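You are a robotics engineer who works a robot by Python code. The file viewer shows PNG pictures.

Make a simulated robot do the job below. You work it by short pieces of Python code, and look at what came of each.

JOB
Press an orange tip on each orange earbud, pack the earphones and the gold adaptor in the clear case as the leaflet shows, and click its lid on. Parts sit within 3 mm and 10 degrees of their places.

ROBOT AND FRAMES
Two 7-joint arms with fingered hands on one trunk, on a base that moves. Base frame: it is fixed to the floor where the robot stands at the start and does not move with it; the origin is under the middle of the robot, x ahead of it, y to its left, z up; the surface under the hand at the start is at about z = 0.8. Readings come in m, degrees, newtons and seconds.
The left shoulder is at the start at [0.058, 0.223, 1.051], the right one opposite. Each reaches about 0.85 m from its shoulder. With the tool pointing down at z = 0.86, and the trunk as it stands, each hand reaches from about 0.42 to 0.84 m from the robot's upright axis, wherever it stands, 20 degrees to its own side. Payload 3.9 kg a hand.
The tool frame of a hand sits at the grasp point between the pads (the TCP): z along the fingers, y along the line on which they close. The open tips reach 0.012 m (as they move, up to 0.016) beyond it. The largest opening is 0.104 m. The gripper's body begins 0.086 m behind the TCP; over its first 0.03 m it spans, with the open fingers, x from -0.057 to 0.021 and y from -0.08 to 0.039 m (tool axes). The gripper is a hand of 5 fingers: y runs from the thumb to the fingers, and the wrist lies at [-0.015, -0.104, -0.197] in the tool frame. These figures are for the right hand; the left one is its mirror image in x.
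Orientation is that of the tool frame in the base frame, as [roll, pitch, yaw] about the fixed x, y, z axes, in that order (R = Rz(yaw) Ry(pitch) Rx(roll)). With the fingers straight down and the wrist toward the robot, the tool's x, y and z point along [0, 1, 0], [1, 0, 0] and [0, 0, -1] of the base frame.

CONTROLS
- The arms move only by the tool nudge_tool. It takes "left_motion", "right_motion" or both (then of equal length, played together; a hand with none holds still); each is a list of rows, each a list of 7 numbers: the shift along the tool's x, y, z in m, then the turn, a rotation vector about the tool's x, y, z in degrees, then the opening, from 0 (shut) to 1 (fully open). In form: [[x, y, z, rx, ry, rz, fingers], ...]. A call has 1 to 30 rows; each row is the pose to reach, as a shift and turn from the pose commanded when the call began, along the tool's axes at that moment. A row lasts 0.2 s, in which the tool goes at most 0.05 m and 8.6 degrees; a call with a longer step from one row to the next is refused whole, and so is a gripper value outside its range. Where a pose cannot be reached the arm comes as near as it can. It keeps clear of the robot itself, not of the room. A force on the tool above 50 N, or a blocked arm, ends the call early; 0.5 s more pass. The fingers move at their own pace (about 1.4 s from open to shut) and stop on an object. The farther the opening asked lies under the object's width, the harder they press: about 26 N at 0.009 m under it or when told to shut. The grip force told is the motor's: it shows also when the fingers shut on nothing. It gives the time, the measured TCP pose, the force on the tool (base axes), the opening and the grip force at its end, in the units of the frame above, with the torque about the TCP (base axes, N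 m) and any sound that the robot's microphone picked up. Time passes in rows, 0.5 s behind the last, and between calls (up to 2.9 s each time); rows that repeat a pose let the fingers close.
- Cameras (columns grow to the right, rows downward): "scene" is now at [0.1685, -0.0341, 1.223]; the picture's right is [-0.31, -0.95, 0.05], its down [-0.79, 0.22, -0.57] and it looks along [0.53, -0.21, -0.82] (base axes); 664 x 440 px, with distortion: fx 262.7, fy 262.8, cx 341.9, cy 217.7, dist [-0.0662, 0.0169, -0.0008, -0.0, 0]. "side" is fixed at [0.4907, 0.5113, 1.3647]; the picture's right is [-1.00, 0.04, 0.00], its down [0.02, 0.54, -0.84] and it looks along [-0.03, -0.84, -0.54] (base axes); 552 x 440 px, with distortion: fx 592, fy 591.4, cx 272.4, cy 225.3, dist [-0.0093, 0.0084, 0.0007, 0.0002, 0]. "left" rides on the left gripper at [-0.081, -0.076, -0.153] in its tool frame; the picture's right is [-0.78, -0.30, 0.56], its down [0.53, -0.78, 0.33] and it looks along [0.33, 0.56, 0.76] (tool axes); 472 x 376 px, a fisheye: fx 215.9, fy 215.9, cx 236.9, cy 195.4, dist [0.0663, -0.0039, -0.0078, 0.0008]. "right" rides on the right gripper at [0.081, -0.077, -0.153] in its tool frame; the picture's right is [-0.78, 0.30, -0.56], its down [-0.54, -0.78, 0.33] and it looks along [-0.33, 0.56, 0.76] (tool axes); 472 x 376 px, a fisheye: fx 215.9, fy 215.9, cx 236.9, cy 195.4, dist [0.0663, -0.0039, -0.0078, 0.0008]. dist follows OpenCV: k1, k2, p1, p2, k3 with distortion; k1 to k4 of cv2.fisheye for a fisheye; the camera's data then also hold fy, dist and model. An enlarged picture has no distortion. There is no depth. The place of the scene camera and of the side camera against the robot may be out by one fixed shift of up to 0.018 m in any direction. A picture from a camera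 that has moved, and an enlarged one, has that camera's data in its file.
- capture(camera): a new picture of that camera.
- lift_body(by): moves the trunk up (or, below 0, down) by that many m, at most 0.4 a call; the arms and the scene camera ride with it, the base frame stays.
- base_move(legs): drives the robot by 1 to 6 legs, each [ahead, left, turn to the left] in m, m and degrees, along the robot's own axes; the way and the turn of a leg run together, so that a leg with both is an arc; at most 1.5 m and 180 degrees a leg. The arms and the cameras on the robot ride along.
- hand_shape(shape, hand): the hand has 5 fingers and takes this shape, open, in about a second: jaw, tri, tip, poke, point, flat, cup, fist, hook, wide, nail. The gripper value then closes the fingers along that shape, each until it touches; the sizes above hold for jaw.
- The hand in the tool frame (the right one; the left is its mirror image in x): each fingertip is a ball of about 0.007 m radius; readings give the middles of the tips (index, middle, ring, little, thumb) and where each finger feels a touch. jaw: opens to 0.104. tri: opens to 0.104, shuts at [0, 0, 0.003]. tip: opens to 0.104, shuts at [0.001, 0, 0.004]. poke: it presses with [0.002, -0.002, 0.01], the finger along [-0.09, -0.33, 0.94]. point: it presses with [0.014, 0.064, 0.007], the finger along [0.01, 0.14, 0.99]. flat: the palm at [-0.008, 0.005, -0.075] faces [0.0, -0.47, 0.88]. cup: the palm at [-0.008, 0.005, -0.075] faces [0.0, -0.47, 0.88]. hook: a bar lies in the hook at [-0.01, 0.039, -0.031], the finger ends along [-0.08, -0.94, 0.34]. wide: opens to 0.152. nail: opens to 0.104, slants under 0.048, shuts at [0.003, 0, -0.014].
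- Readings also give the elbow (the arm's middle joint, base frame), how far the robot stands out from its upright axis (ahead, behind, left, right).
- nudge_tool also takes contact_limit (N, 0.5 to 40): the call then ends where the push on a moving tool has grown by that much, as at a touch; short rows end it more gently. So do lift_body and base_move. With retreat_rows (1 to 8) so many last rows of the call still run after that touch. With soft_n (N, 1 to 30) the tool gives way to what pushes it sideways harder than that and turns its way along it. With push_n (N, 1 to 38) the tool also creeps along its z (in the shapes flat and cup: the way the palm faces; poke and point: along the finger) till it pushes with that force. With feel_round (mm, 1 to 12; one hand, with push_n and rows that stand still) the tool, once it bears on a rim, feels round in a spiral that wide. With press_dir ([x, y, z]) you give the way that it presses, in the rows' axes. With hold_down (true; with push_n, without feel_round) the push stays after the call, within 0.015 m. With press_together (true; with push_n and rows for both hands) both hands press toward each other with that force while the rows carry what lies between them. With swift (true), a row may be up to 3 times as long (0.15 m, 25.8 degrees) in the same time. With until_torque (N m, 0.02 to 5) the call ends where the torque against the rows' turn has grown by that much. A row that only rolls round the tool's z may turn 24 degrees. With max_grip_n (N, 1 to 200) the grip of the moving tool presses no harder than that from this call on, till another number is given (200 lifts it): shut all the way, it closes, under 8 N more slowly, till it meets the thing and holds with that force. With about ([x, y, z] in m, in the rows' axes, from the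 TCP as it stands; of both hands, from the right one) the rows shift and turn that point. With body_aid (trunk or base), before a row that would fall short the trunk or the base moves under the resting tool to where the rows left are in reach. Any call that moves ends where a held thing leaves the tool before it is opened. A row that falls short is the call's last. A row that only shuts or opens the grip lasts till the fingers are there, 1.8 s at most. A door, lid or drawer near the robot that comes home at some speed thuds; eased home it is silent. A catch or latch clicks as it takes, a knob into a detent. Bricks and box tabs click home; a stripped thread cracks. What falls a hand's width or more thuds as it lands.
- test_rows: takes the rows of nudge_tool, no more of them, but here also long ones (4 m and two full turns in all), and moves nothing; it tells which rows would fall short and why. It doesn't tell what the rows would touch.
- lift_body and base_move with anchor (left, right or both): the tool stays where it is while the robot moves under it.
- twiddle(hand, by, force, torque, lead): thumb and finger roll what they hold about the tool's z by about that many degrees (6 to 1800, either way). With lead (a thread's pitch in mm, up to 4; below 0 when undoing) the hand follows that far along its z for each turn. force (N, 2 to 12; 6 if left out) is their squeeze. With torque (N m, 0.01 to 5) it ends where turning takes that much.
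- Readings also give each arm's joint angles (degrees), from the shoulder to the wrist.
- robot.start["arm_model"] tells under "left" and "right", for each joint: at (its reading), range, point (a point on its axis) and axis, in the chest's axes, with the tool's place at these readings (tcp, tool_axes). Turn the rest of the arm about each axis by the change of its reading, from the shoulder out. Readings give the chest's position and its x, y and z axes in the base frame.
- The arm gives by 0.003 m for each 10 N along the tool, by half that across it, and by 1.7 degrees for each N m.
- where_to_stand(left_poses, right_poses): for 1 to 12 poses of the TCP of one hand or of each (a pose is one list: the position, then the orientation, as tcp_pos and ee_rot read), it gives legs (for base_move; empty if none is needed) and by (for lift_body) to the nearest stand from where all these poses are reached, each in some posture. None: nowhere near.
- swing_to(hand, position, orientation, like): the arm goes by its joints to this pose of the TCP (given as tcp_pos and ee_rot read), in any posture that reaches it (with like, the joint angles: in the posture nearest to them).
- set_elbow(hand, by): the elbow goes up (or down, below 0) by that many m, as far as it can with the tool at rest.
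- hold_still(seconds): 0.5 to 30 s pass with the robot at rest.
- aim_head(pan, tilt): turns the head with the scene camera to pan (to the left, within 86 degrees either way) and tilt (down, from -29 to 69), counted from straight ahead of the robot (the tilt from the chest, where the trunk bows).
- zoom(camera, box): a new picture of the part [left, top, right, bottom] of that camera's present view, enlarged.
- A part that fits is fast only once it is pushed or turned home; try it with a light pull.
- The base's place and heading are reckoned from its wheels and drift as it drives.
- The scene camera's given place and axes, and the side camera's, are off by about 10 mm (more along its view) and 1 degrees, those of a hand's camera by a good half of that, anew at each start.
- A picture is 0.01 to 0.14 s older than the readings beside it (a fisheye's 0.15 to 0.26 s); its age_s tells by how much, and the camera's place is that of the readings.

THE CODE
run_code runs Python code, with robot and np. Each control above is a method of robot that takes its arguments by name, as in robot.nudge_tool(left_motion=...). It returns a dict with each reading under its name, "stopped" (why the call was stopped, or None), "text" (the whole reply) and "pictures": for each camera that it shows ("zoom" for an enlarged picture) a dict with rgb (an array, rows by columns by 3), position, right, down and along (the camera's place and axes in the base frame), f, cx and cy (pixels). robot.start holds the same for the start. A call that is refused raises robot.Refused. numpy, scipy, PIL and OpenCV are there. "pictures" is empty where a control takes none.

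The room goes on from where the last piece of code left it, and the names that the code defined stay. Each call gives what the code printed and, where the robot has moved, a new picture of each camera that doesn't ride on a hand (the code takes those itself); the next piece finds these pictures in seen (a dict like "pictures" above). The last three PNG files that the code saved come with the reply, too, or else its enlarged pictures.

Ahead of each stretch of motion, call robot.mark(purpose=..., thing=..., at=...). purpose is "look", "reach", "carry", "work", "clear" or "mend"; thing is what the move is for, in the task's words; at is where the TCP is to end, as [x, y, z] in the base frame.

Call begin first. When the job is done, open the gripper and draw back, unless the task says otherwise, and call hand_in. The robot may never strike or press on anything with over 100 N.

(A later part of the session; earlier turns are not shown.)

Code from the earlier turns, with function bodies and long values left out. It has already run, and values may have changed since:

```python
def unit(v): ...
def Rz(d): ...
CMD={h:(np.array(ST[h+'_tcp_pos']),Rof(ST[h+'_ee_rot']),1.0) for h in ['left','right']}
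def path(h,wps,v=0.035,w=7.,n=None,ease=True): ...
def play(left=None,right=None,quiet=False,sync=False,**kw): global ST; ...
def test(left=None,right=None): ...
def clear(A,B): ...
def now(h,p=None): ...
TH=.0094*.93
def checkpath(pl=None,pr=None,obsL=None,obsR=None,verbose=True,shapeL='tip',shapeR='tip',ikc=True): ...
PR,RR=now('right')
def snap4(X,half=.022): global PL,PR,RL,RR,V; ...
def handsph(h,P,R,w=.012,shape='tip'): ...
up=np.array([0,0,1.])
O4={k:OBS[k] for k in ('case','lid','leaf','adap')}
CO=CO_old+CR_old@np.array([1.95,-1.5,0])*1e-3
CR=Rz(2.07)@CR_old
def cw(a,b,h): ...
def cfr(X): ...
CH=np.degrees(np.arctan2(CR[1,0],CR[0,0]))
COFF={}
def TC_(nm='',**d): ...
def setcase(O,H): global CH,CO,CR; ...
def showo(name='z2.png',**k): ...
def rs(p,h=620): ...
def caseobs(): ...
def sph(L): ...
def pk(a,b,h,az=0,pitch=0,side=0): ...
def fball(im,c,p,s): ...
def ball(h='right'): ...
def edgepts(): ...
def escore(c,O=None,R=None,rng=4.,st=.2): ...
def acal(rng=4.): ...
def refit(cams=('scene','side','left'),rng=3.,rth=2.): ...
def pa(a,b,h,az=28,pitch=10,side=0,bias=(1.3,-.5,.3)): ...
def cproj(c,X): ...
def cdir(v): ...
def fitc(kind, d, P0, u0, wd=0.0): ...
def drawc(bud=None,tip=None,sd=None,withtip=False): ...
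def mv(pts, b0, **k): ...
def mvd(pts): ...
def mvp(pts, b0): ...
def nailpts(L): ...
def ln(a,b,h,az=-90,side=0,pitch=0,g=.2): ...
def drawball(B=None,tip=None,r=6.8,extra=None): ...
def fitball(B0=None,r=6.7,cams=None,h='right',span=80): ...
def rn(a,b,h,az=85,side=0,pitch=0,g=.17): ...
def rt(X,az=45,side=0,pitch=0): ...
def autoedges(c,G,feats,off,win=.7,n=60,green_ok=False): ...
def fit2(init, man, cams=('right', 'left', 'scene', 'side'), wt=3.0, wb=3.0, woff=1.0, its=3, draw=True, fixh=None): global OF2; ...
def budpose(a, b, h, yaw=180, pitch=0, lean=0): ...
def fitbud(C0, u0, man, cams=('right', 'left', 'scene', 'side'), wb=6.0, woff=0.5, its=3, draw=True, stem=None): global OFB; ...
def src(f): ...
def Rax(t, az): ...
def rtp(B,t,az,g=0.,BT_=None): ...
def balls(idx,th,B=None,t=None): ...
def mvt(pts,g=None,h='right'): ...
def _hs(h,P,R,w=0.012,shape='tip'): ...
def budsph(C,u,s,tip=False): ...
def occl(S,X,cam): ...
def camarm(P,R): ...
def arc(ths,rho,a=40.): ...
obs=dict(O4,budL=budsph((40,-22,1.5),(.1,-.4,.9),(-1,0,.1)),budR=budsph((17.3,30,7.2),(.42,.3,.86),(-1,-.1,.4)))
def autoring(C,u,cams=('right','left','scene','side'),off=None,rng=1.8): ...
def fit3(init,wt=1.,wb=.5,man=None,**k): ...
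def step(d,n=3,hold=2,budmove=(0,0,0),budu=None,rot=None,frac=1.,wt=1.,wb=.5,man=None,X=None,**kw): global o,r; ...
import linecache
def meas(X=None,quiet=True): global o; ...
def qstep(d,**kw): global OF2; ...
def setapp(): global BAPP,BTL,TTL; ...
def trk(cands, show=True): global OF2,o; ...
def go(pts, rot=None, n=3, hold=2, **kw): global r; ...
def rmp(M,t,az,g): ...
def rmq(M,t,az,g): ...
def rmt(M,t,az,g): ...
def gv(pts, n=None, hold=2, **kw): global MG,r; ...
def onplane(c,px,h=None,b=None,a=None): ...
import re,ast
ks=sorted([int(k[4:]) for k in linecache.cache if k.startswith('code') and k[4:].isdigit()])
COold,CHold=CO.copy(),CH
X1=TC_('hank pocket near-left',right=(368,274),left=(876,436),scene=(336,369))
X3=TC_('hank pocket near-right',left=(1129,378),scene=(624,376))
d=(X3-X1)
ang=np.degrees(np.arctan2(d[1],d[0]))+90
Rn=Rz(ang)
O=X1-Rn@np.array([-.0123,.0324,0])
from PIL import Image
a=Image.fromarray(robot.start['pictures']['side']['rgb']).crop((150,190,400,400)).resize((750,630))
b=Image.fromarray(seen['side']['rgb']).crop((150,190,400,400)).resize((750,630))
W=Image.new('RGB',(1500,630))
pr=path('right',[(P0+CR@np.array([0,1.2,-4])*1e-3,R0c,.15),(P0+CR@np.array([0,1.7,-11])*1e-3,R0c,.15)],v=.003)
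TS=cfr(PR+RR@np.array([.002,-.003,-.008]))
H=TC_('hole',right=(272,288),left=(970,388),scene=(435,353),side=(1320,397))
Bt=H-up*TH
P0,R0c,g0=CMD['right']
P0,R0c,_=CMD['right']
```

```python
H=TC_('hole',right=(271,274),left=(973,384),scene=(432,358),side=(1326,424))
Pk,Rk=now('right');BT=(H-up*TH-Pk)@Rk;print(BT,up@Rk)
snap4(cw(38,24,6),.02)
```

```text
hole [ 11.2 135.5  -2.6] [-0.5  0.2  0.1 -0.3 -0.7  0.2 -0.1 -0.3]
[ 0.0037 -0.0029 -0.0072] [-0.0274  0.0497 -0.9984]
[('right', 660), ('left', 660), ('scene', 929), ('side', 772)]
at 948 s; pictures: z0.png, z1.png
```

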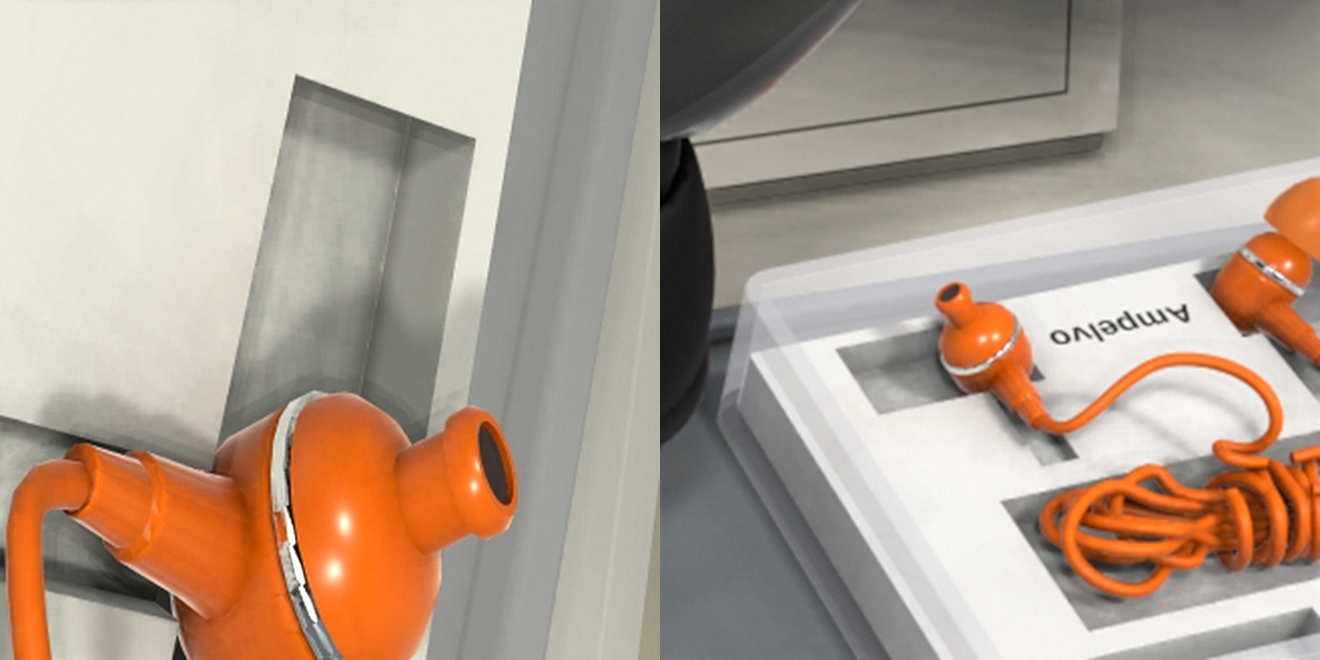

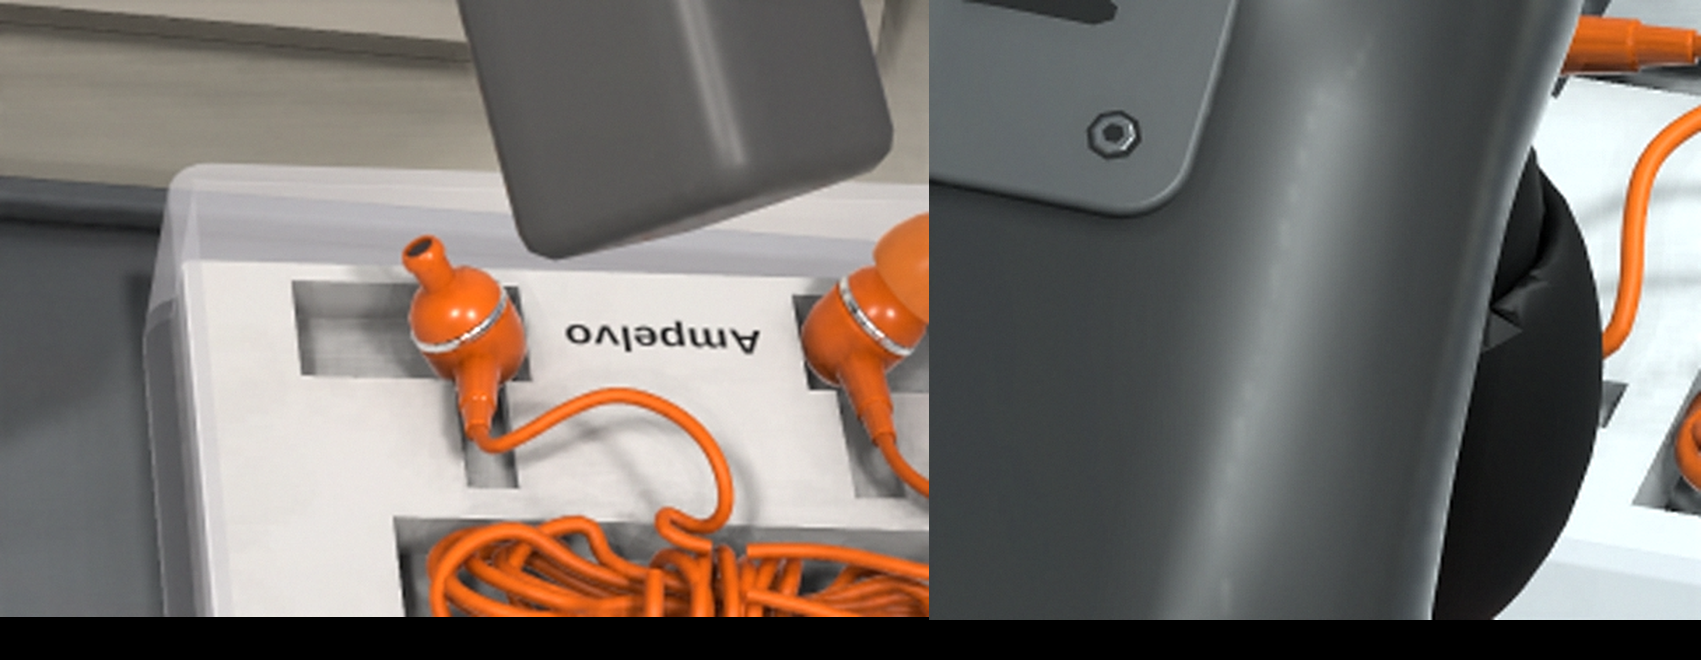

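```python
N=TC_('noz',right=(493,461),left=(951,292),scene=(420,248))
C=TC_('body',left=(985,346),scene=(467,322),right=(305,548));uR=unit(N-C)@CR;print(uR.round(2))
for B,t in (((42.3,28,11.5),(0,0,1)),((42.3,28,11.5),(0,-.04,1)),((41.5,24.5,13),(0,-.08,1)),((41,21.5,13),(0,-.12,1)),((41,21.5,7.6),(0,-.12,1)),((41,21.5,7.6),(0,-.16,1)),((40,21.5,7.6),(-.05,-.14,1))):
    print(B,t,[round(float(clear(handsph('right',*rtp(B,t,az)[:2],.007,'nail'),O4['case'])[0]),1) for az in (74,78,82,86,90)])
Nn=cfr(N)
pr=path('right',mvd([(0,0,6),(2,-4,24)])+[rtp((22,95,32),(0,-.03,1),87),rtp((38,45,27),(0,0,1),83),rtp(Nn+[-.3,0,8],(0,0,1),82)],v=.016,w=6)
checkpath(None,pr,None,dict(obs),shapeL='nail',shapeR='nail');test(right=pr)
```

```text
noz [39.2 30.3 14. ] [-0.3  0.5  0.2 -0.1 -1.3 -0.1]
body [36.4 24.   5. ] [ 0.3  0.2 -1.3  0.3  0.2  0.5]
[0.24 0.56 0.79]
(42.3, 28, 11.5) (0, 0, 1) [0.2, 0.6, 1.0, 1.1, 1.1]
(42.3, 28, 11.5) (0, -0.04, 1) [0.6, 1.0, 1.5, 1.6, 1.2]
(41.5, 24.5, 13) (0, -0.08, 1) [2.7, 3.1, 3.4, 3.0, 2.6]
(41, 21.5, 13) (0, -0.12, 1) [3.3, 3.7, 3.5, 3.0, 2.6]
(41, 21.5, 7.6) (0, -0.12, 1) [-1.2, -0.5, 0.2, 0.2, -0.9]
(41, 21.5, 7.6) (0, -0.16, 1) [-0.9, -0.3, 0.4, -0.1, -1.7]
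(40, 21.5, 7.6) (-0.05, -0.14, 1) [0.2, 0.8, 1.5, 1.3, -0.1]
10 rows {'r-case': (11.3, 9), 'r-lid': (74.3, 0), 'r-leaf': (31.6, 9), 'r-adap': (39.0, 0), 'r-budL': (32.0, 9), 'r-budR': (31.7, 9), 'r-low': (10.7, 0), 'r-ikerr': (-0.0, 9), 'r-margin': (46.8, 8), 'r-tab': (132.0, 4), 'hands': (69.0, 0)} {'left': [82, 33, -74, 126, 51, -65, 90], 'right': [77, 60, -63, 94, 101, -68, -37]}
every row is in reach
right fingertips at the last pose, as now bent (base frame): [[0.526, -0.25, 0.848], [0.532, -0.266, 0.892], [0.546, -0.276, 0.898], [0.555, -0.281, 0.904], [0.518, -0.27, 0.85]]
at 948 s; pictures: scene, side
```

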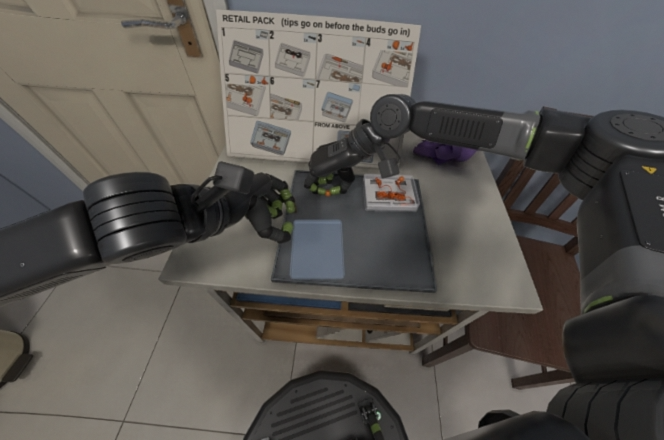

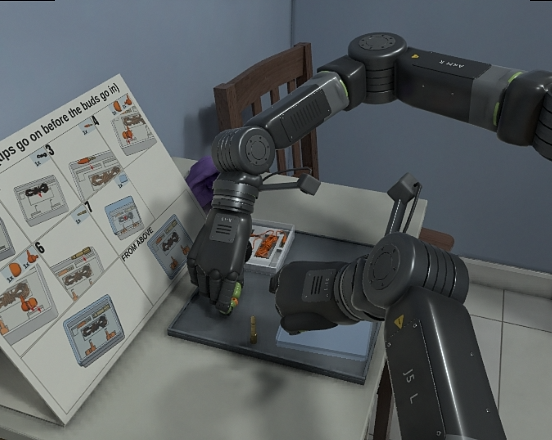

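```python
pr=path('right',mvd([(0,0,6),(2,-4,24)])+[rtp((22,95,32),(0,-.03,1),87),rtp((38,45,27),(0,0,1),84),rtp((41.5,28.3,19),(0,0,1),84)],v=.016,w=6)
robot.mark(purpose='carry',thing='second orange tip, to the right earbud',at=pr[-1][0].round(4).tolist())
r=play(right=pr+[pr[-1]]*2)
snap4(cw(15,5,0),.05);refit();snap4(cw(41,26,12),.02)
```

```text
right [ 0.5255 -0.2625  0.8323] [179.9   0.1 157.4] dev mm [-1.8  0.1  0.3] deg 0.3 F [0.2, -1.0, 0.5] w 0.0057 g 4.8
    q [103  62 -98  93 116 -56 -45] idx [0.0043, 0.0093, -0.013] th [0.0032, -0.0114, -0.0159]
  > left_mean force: [-0.06, 0.15, 0.28]
  > right_mean force: [-0.01, -0.13, -0.6]
  > right_touch: [[0.0026, 0.0046, -0.0108], -, -, -, [0.0026, -0.0071, -0.0102]]
  > right joints allow a turn about the tool's z of: [190.0, -140.0]
[('right', 660), ('left', 660), ('scene', 929), ('side', 772)]
case moved [ 0.13  0.17 -0.2 ] score 272 CH -17.1
offsets right [ 1.8 -3. ] (56) | left [0.  0.6] (80) | scene [-1.   0.2] (95) | side [0.2 0. ] (95)
[('right', 660), ('left', 660), ('scene', 929), ('side', 772)]
at 951 s; pictures: scene, side, z0.png, z1.png
```

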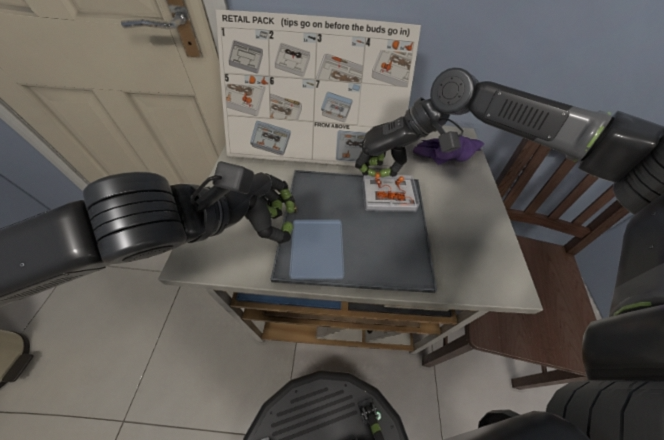

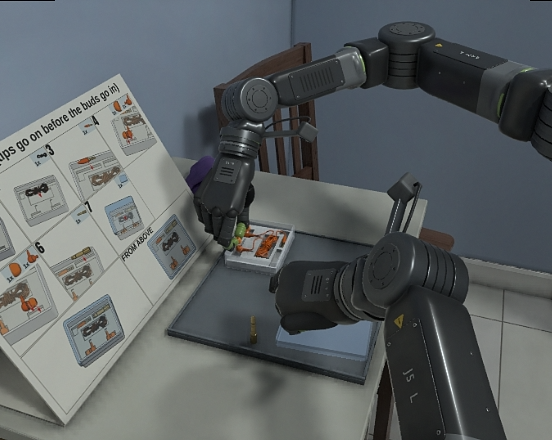

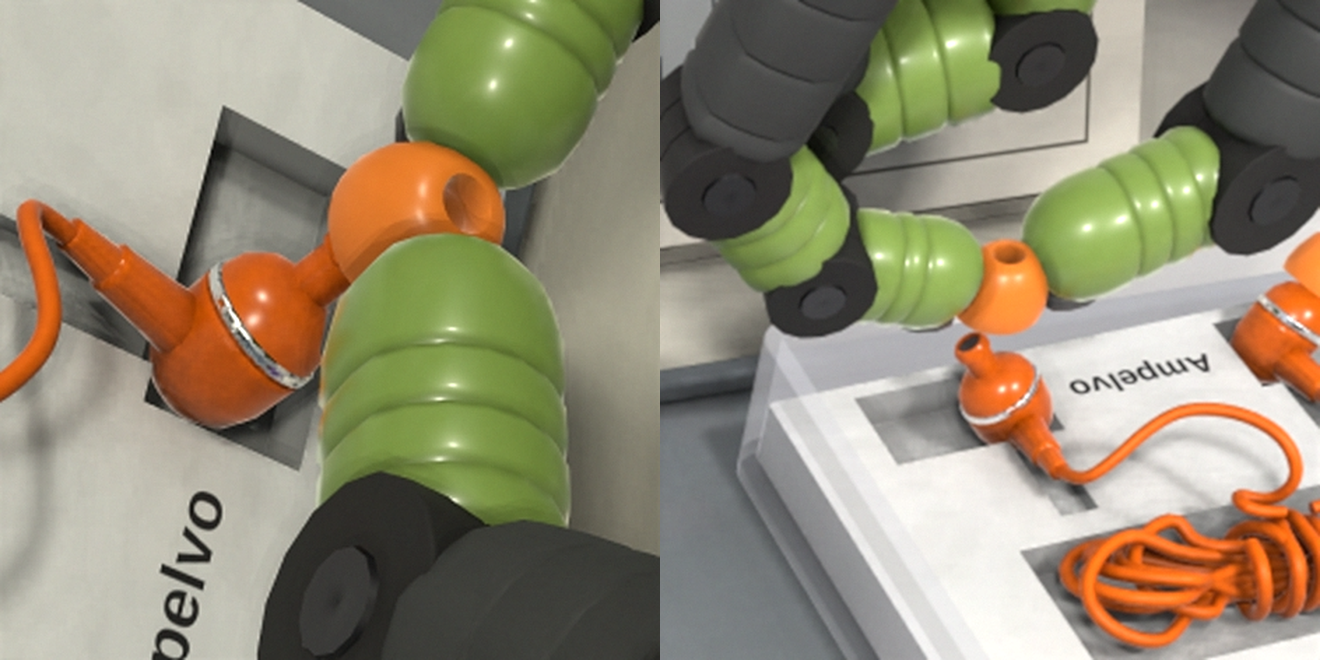

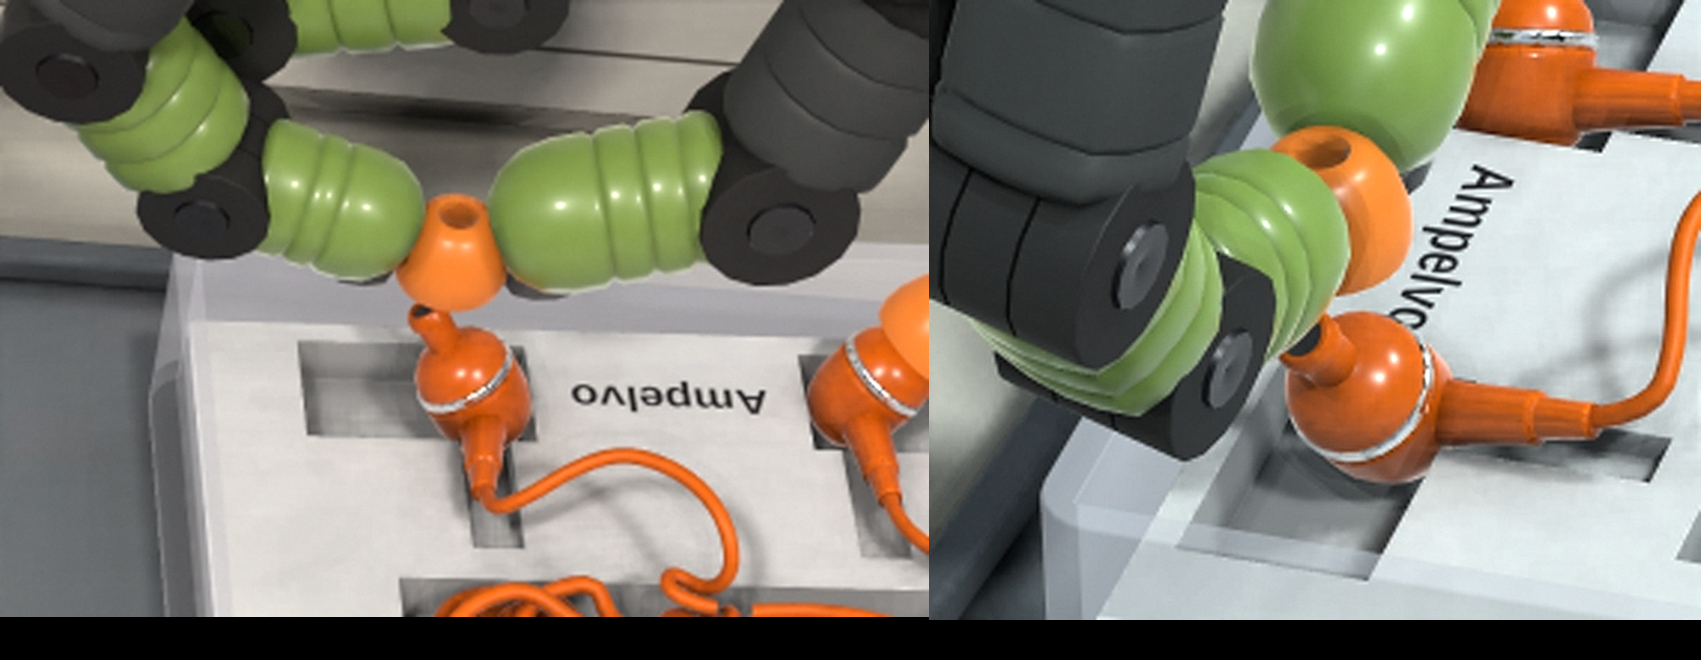

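```python
OF0={k:np.array(v,float).copy() for k,v in COFF.items()};OF2={k:v.copy() for k,v in OF0.items()}
H=TC_('hole',right=(466,202),left=(1009,254),scene=(458,212),side=(1327,153))
N=TC_('noz',left=(968,344),scene=(421,314),side=(1300,340))
C=TC_('body',right=(238,340),left=(1005,398),scene=(472,384),side=(1365,397));u0=unit(N-C)
t0=RR@np.array([-.027,.05,-.998])
man={('tip','right'):{'hole':[(466,202)]},('tip','left'):{'hole':[(1009,254)]},('tip','scene'):{'hole':[(458,212)]},('tip','side'):{'hole':[(1327,153)]},('bud','left'):{'end':[(968,344)]},('bud','scene'):{'end':[(421,314)]}}
o=fit2({'tip':(H-t0*TH,t0),'bud':(C,u0)},man,wt=1.,wb=1.,woff=.2,draw=False)
o=fit3(o);setapp()
```

```text
hole [39.4 28.1 27.4] [-0.1 -0.1  0.3 -0.1 -0.3  0.5 -0.4 -0.3]
noz [41.2 29.1 11.2] [ 0.1  0.2 -0.  -0.2 -0.  -0. ]
body [38.6 22.3  2.3] [ 0.7  0.1  0.1  0.2 -0.1  0.5  0.1 -0.2]
n {'tri': 22, 'tle': 29, 'tsc': 29, 'tsi': 19, 'bri': 47, 'ble': 48, 'bsc': 53, 'bsi': 43} med 0.68 off [[1.8, -3.3], [0.0, 0.6], [-1.0, 0.2], [0.2, 0.0]]
tip [39.5 27.3 19.2] [-0.054  0.157  0.986] bud [38.4 22.   1.8] [0.244 0.562 0.79 ] noz [41.4 28.9 11.5]
nozzle end depth in tip -7.35 lateral (a,b) [1.46 2.79] angle 31.3 tip in tool [ 3.  -4.2 -6.1] [ 0.068  0.152 -0.986]
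ring {'right': 8, 'left': 6, 'scene': 7, 'side': 4}
n {'tri': 22, 'tle': 28, 'tsc': 29, 'tsi': 18, 'bri': 48, 'ble': 45, 'bsc': 51, 'bsi': 38} med 0.60 off [[1.7, -3.3], [0.0, 0.6], [-1.0, 0.2], [0.2, 0.0]]
tip [39.5 27.3 19.1] [-0.05   0.164  0.985] bud [38.4 22.1  1.8] [0.25  0.555 0.794] noz [41.5 28.9 11.5]
nozzle end depth in tip -7.32 lateral (a,b) [1.59 2.82] angle 30.6 tip in tool [ 2.9 -4.3 -6. ] [ 0.064  0.16  -0.985]
at 951 s; pictures: z2.png
```

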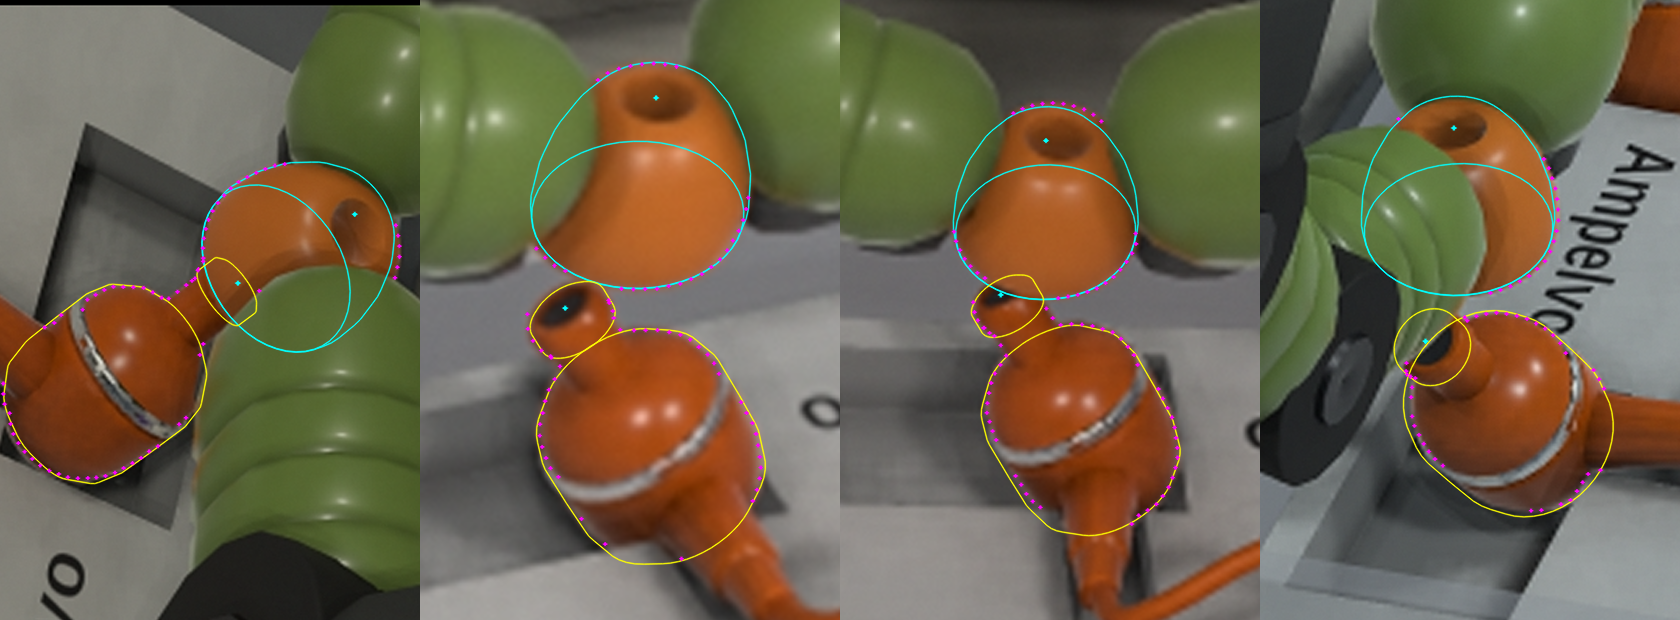

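```python
FREE=1.
m={('bud',c):{'ring':p} for c,p in autoring(*o['bud']).items()}
for k,v in man.items(): m.setdefault(k,{}).update(v)
OF2={k:v.copy() for k,v in OF0.items()}
o1=fit2({'tip':(H-t0*TH,t0),'bud':o['bud']},m,wt=1.,wb=1.,woff=.6,its=2)
FREE=0.
```

```text
n {'tri': 22, 'tle': 29, 'tsc': 28, 'tsi': 19, 'bri': 46, 'ble': 43, 'bsc': 53, 'bsi': 34} med 0.38 off [[1.6, -3.7], [-0.0, 0.7], [-1.0, 0.1], [0.9, -0.0]]
tip [40.  27.2 18.6] [-0.021  0.096  0.995] bud [38.8 21.9  1.4] [0.256 0.548 0.796] noz [41.9 28.6 11.2]
nozzle end depth in tip -7.32 lateral (a,b) [1.78 2.1 ] angle 32.9 tip in tool [ 2.5 -4.3 -5.5] [ 0.029  0.095 -0.995]
at 951 s; pictures: z2.png
```

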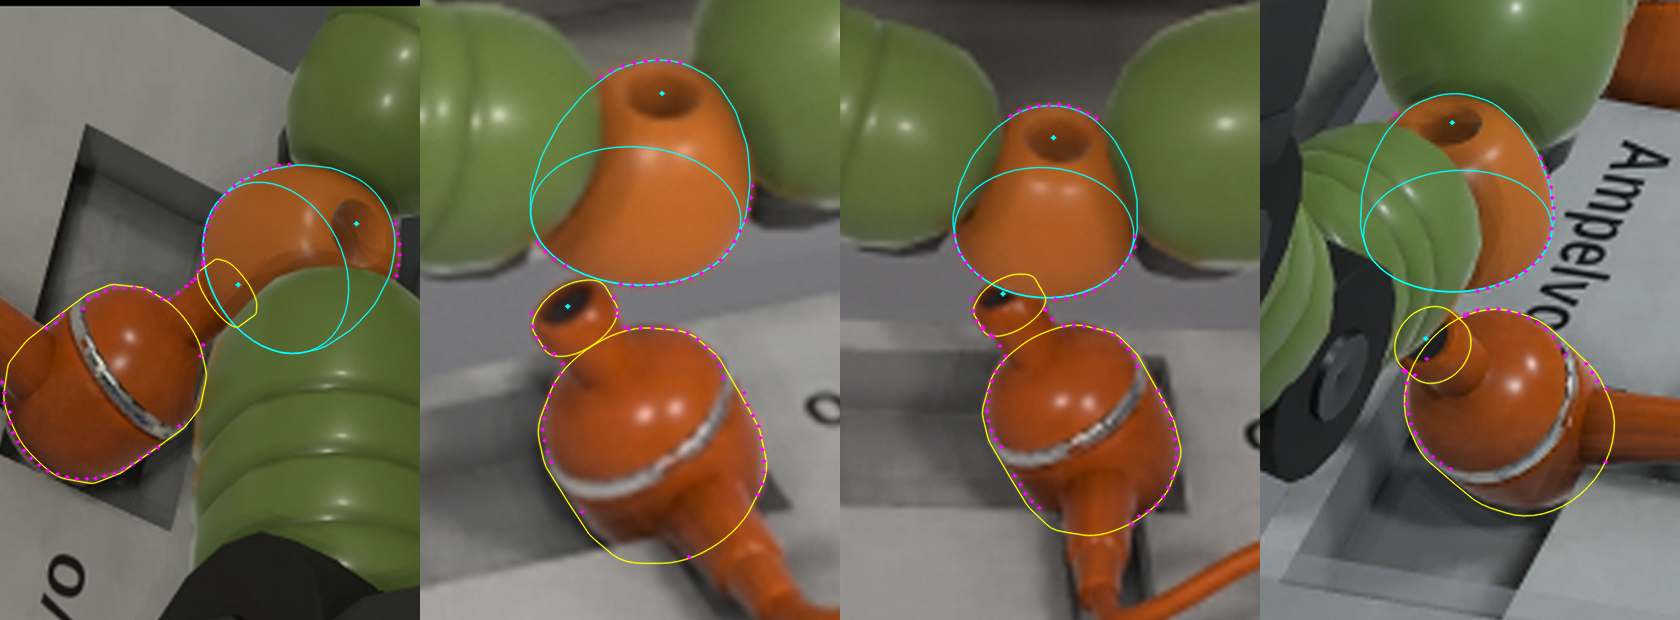

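```python
o=o1;OF0={k:v.copy() for k,v in OF2.items()};setapp()
def to(pts,rot=None,**kw): go([np.array(p,float)-cfr(o['tip'][0]) for p in pts],rot=rot,**kw)
robot.mark(purpose='work',thing='orange tip, pressed on the right earbud',at=(CMD['right'][0]+CR@np.array([-1,-5.5,-11])*1e-3).round(4).tolist())
to([(41.8,28.8,15),(42.1,29.0,11.2)],n=6,contact_limit=2.2)
trk([((38.8,21.9,.8),(.26,.55,.79)),((38.8,21.9,.6),(.27,.62,.73))])
```

```text
['right [ 0.5307 -0.2615  0.8248] [179.9   0.1 157.4] dev mm [ 0.8 -0.1  0.2] deg 0.3 F [0.5, 0.8, 0.2] w 0.0057 g 5.2'] F case [-0.3  0.4  0.7]
n {'tri': 20, 'tle': 24, 'tsc': 28, 'tsi': 9, 'bri': 49, 'ble': 33, 'bsc': 49, 'bsi': 25} med 0.43 off [[0.2, -2.9], [-0.0, 0.7], [-1.0, 0.1], [0.9, -0.0]]
tip [44.6 29.1 11.8] [0.001 0.126 0.992] bud [39.2 21.9  0.7] [0.253 0.564 0.786] noz [42.3 28.8 10.3]
nozzle end depth in tip -1.45 lateral (a,b) [-2.33 -0.07] angle 31.7 tip in tool [ 1.7 -3.5 -6.9] [ 0.011  0.127 -0.992]
back sphere [38.9 21.2 -0.2]
at 953 s; pictures: scene, side, z0.png, z1.png, z2.png
```

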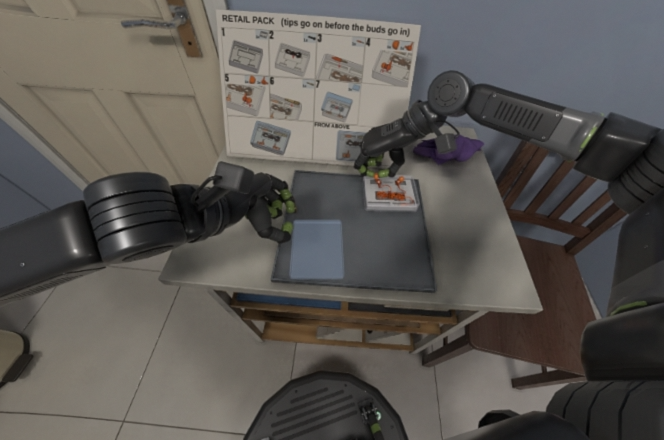

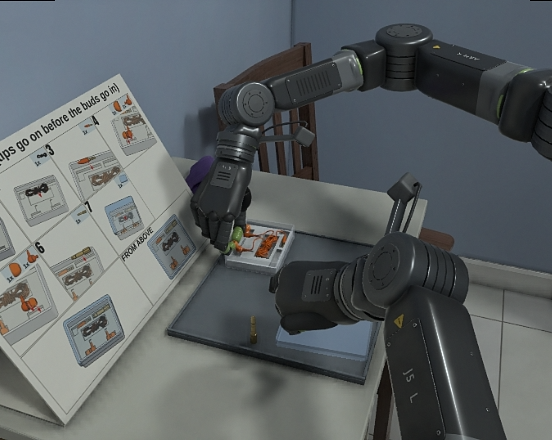

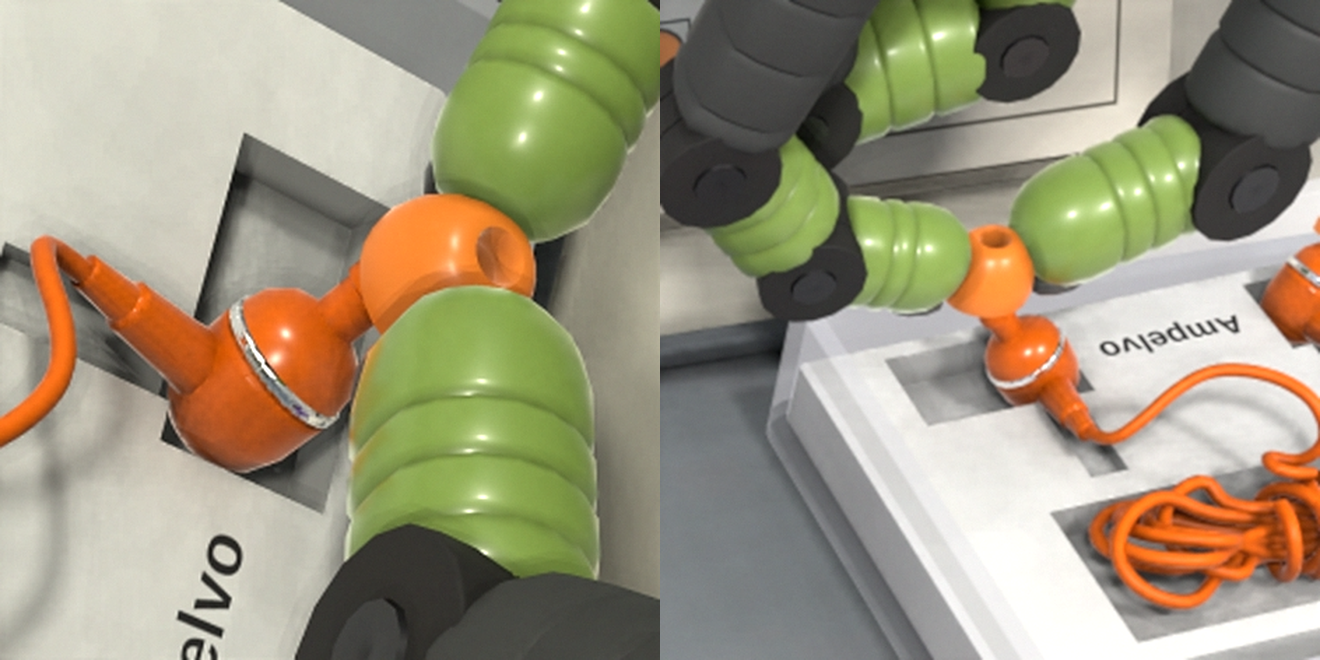

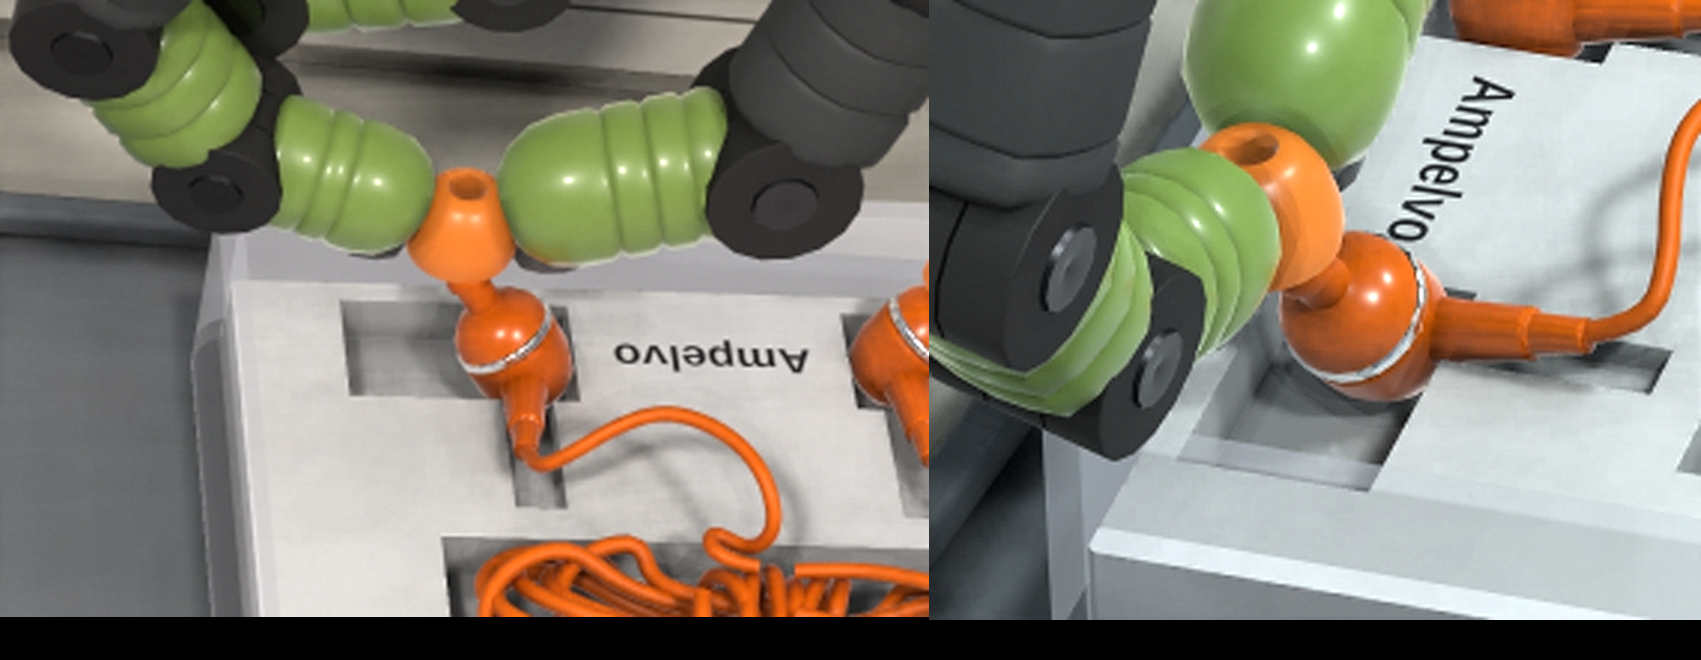

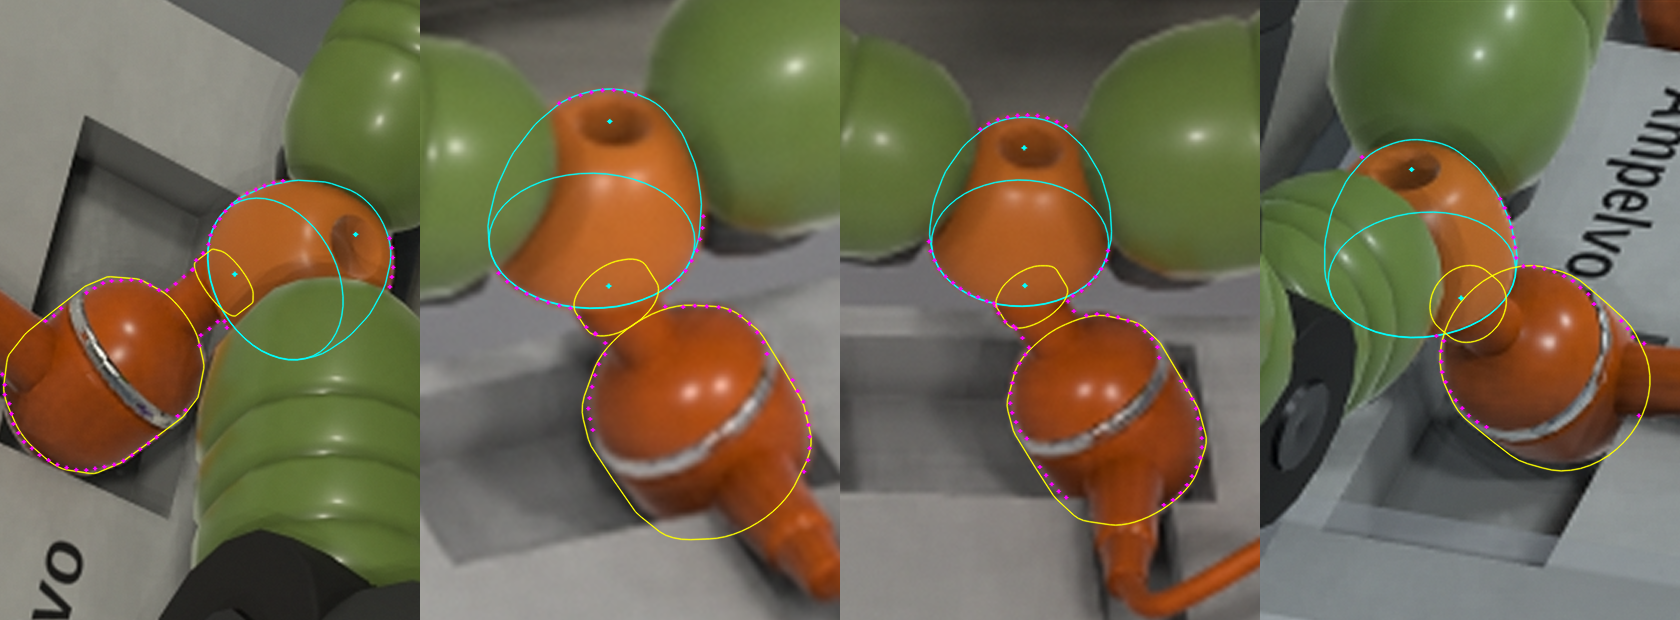

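```python
def cand():
    C=cfr(o['bud'][0]);u=o['bud'][1]@CR;return [(C,u)]
setapp()
go([(-.3,0,1.3),(-2.,0,1.3)],n=3)
lat,dep=trk(cand())
```

```text
['right [ 0.5286 -0.2612  0.8261] [179.9   0.1 157.4] dev mm [ 0.6 -0.3  0.2] deg 0.3 F [0.7, -0.9, 0.5] w 0.0052 g 4.7'] F case [ 0.3 -0.2  0.5]
n {'tri': 23, 'tle': 24, 'tsc': 30, 'tsi': 9, 'bri': 40, 'ble': 34, 'bsc': 47, 'bsi': 25} med 0.47 off [[0.7, -2.9], [-0.0, 0.7], [-1.0, 0.1], [0.9, -0.0]]
tip [42.5 28.4 13.1] [0.007 0.139 0.99 ] bud [38.9 21.4  1. ] [0.28  0.503 0.818] noz [42.4 27.6 11.1]
nozzle end depth in tip -2.06 lateral (a,b) [-0.17 -0.51] angle 28.2 tip in tool [ 2.4 -3.6 -6.5] [ 0.007  0.139 -0.99 ]
back sphere [38.6 20.8  0.1]
at 954 s; pictures: scene, side, z0.png, z1.png, z2.png
```

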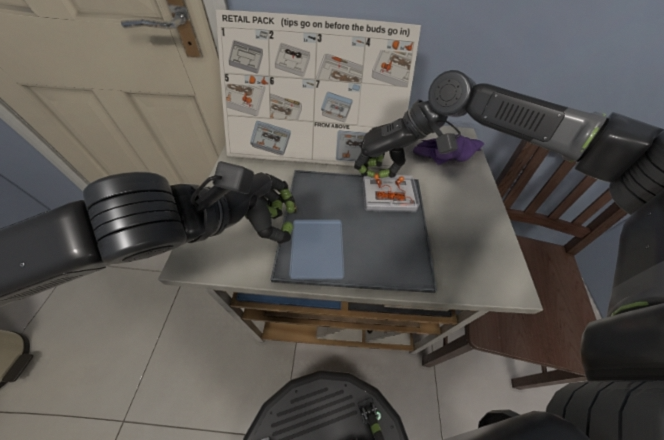

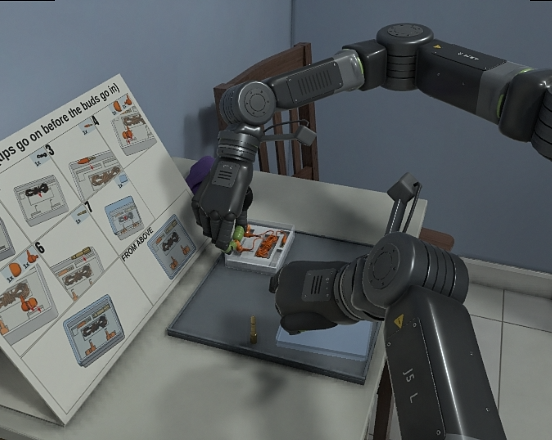

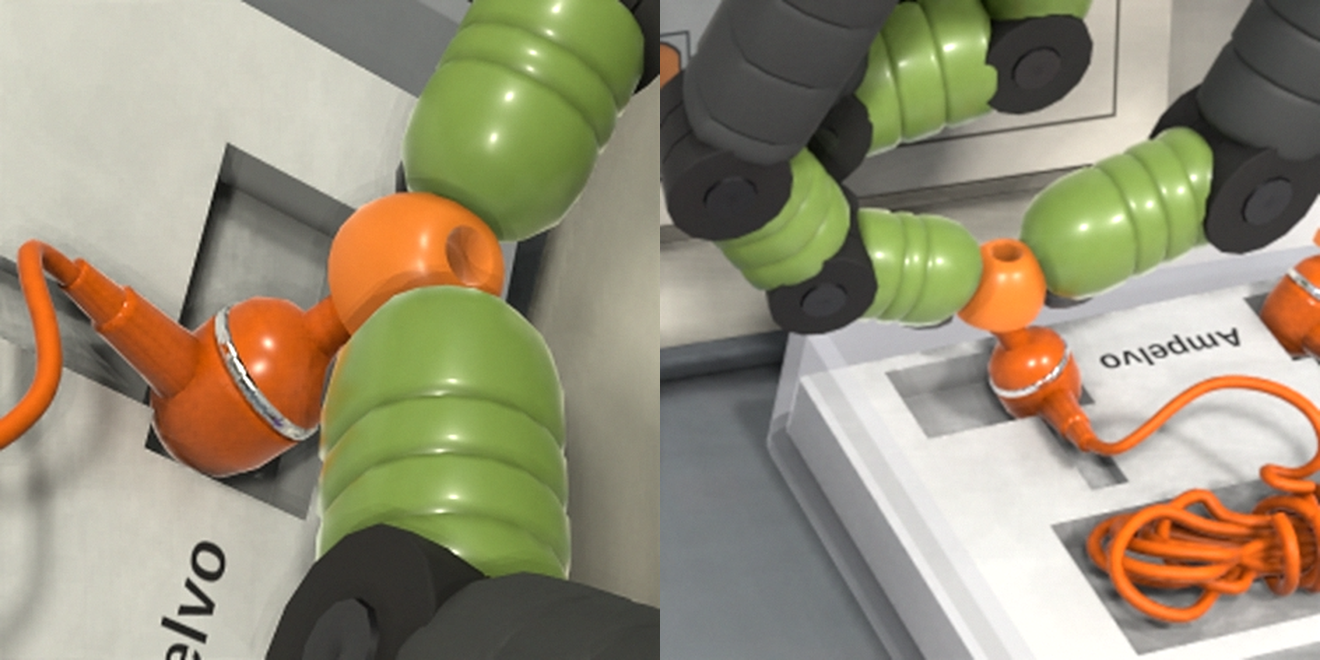

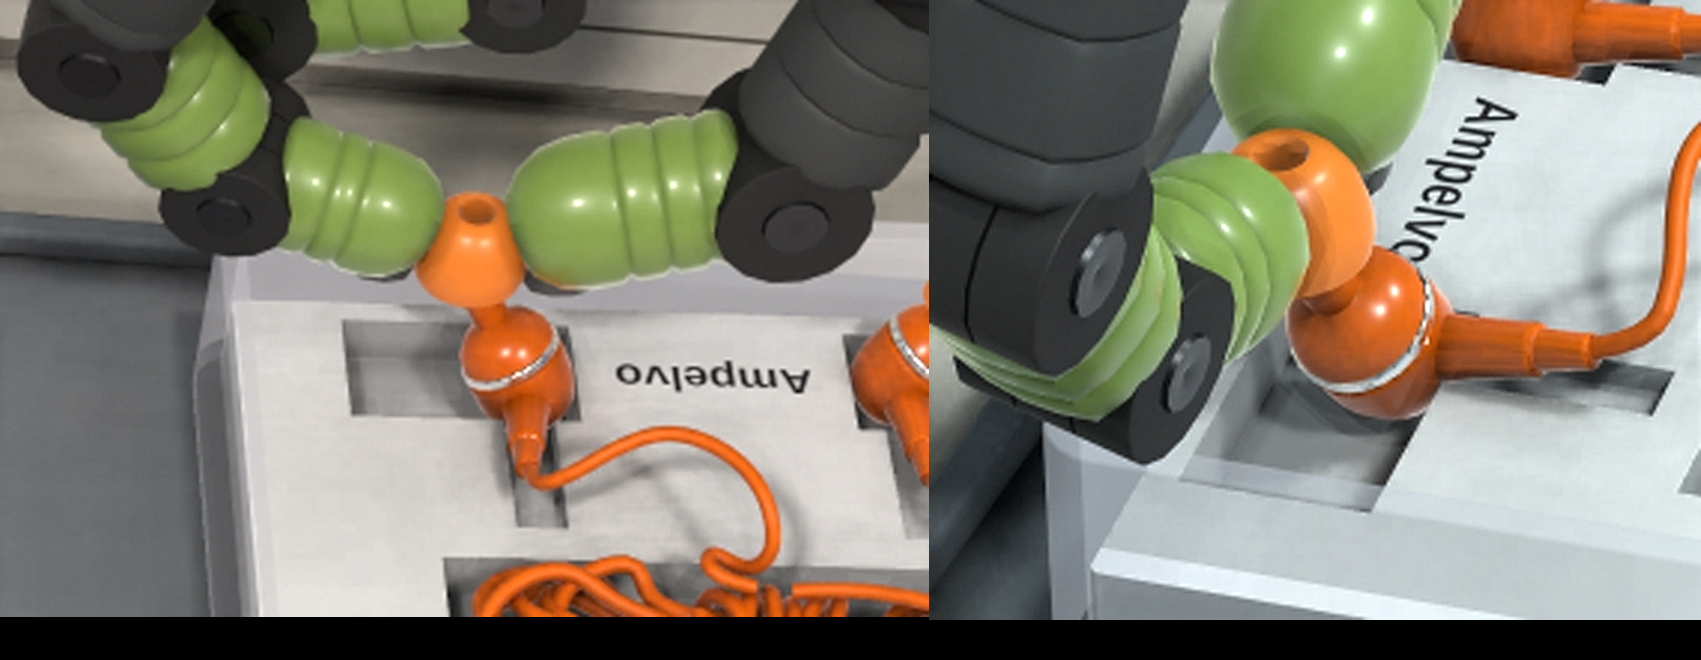

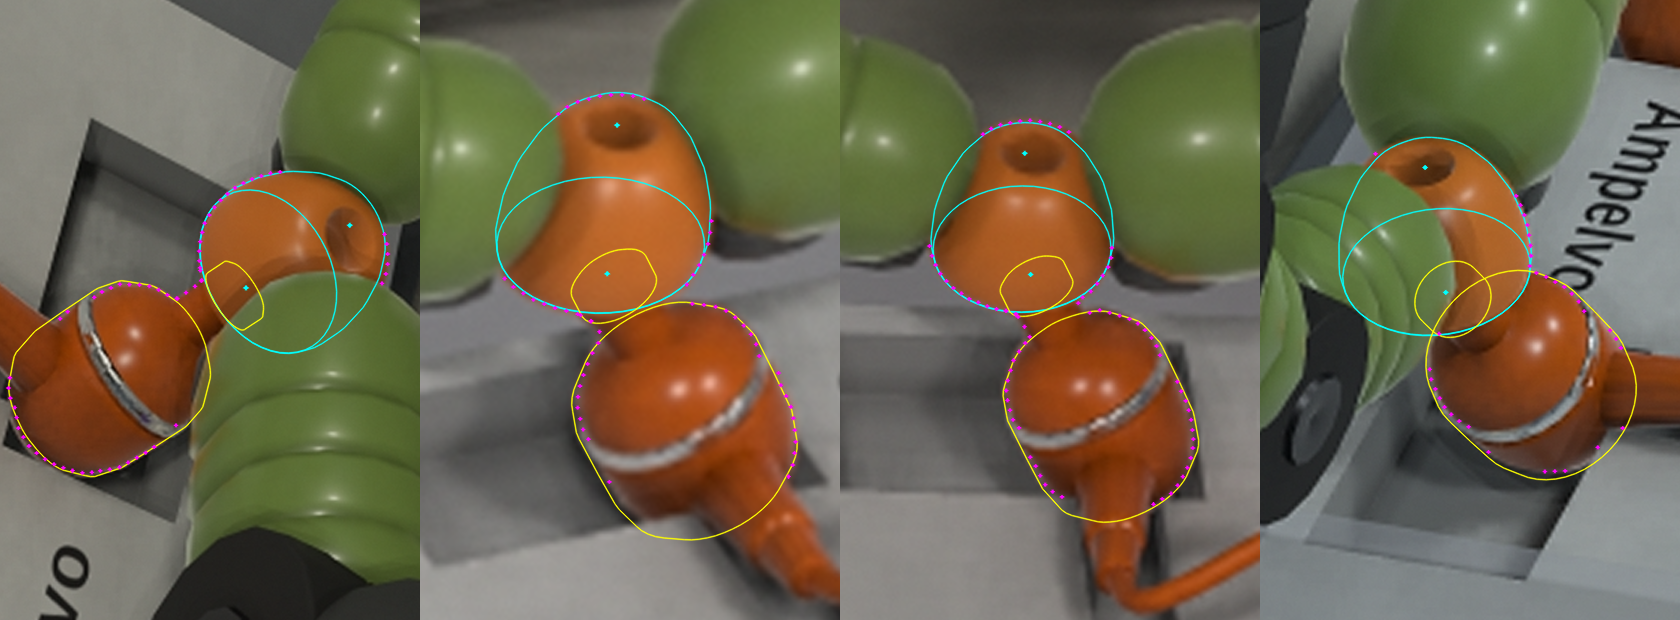

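```python
to([(42.4,27.9,11.5),(41.8,26.5,11.7),(41.1,24.9,12.1)],n=6,contact_limit=3,max_grip_n=7)
lat,dep=trk([((38.9,21.4,1.),(.17,.27,.95)),((38.9,21.4,1.),(.25,.4,.88)),((38.9,21.6,.8),(.28,.55,.79))])
```

```text
['right [ 0.527  -0.2621  0.8246] [-180.     0.1  157.4] dev mm [ 1.4  1.7 -0.3] deg 0.3 F [1.3, 0.3, 1.1] w 0.0049 g 7.2'] F case [0.3 0.8 1.1]
n {'tri': 23, 'tle': 21, 'tsc': 26, 'tsi': 8, 'bri': 26, 'ble': 31, 'bsc': 44, 'bsi': 20} med 0.36 off [[1.6, -3.4], [-0.0, 0.7], [-1.0, 0.1], [0.9, -0.0]]
tip [41.5 26.7 12.1] [0.005 0.132 0.991] bud [38.7 19.7  0.8] [0.206 0.543 0.814] noz [41.2 26.4 10.8]
nozzle end depth in tip -1.36 lateral (a,b) [-0.27 -0.09] angle 28.4 tip in tool [ 2.9 -4.2 -6. ] [ 0.007  0.133 -0.991]
back sphere [38.5 19.1 -0.1]
at 956 s; pictures: scene, side, z0.png, z1.png, z2.png
```

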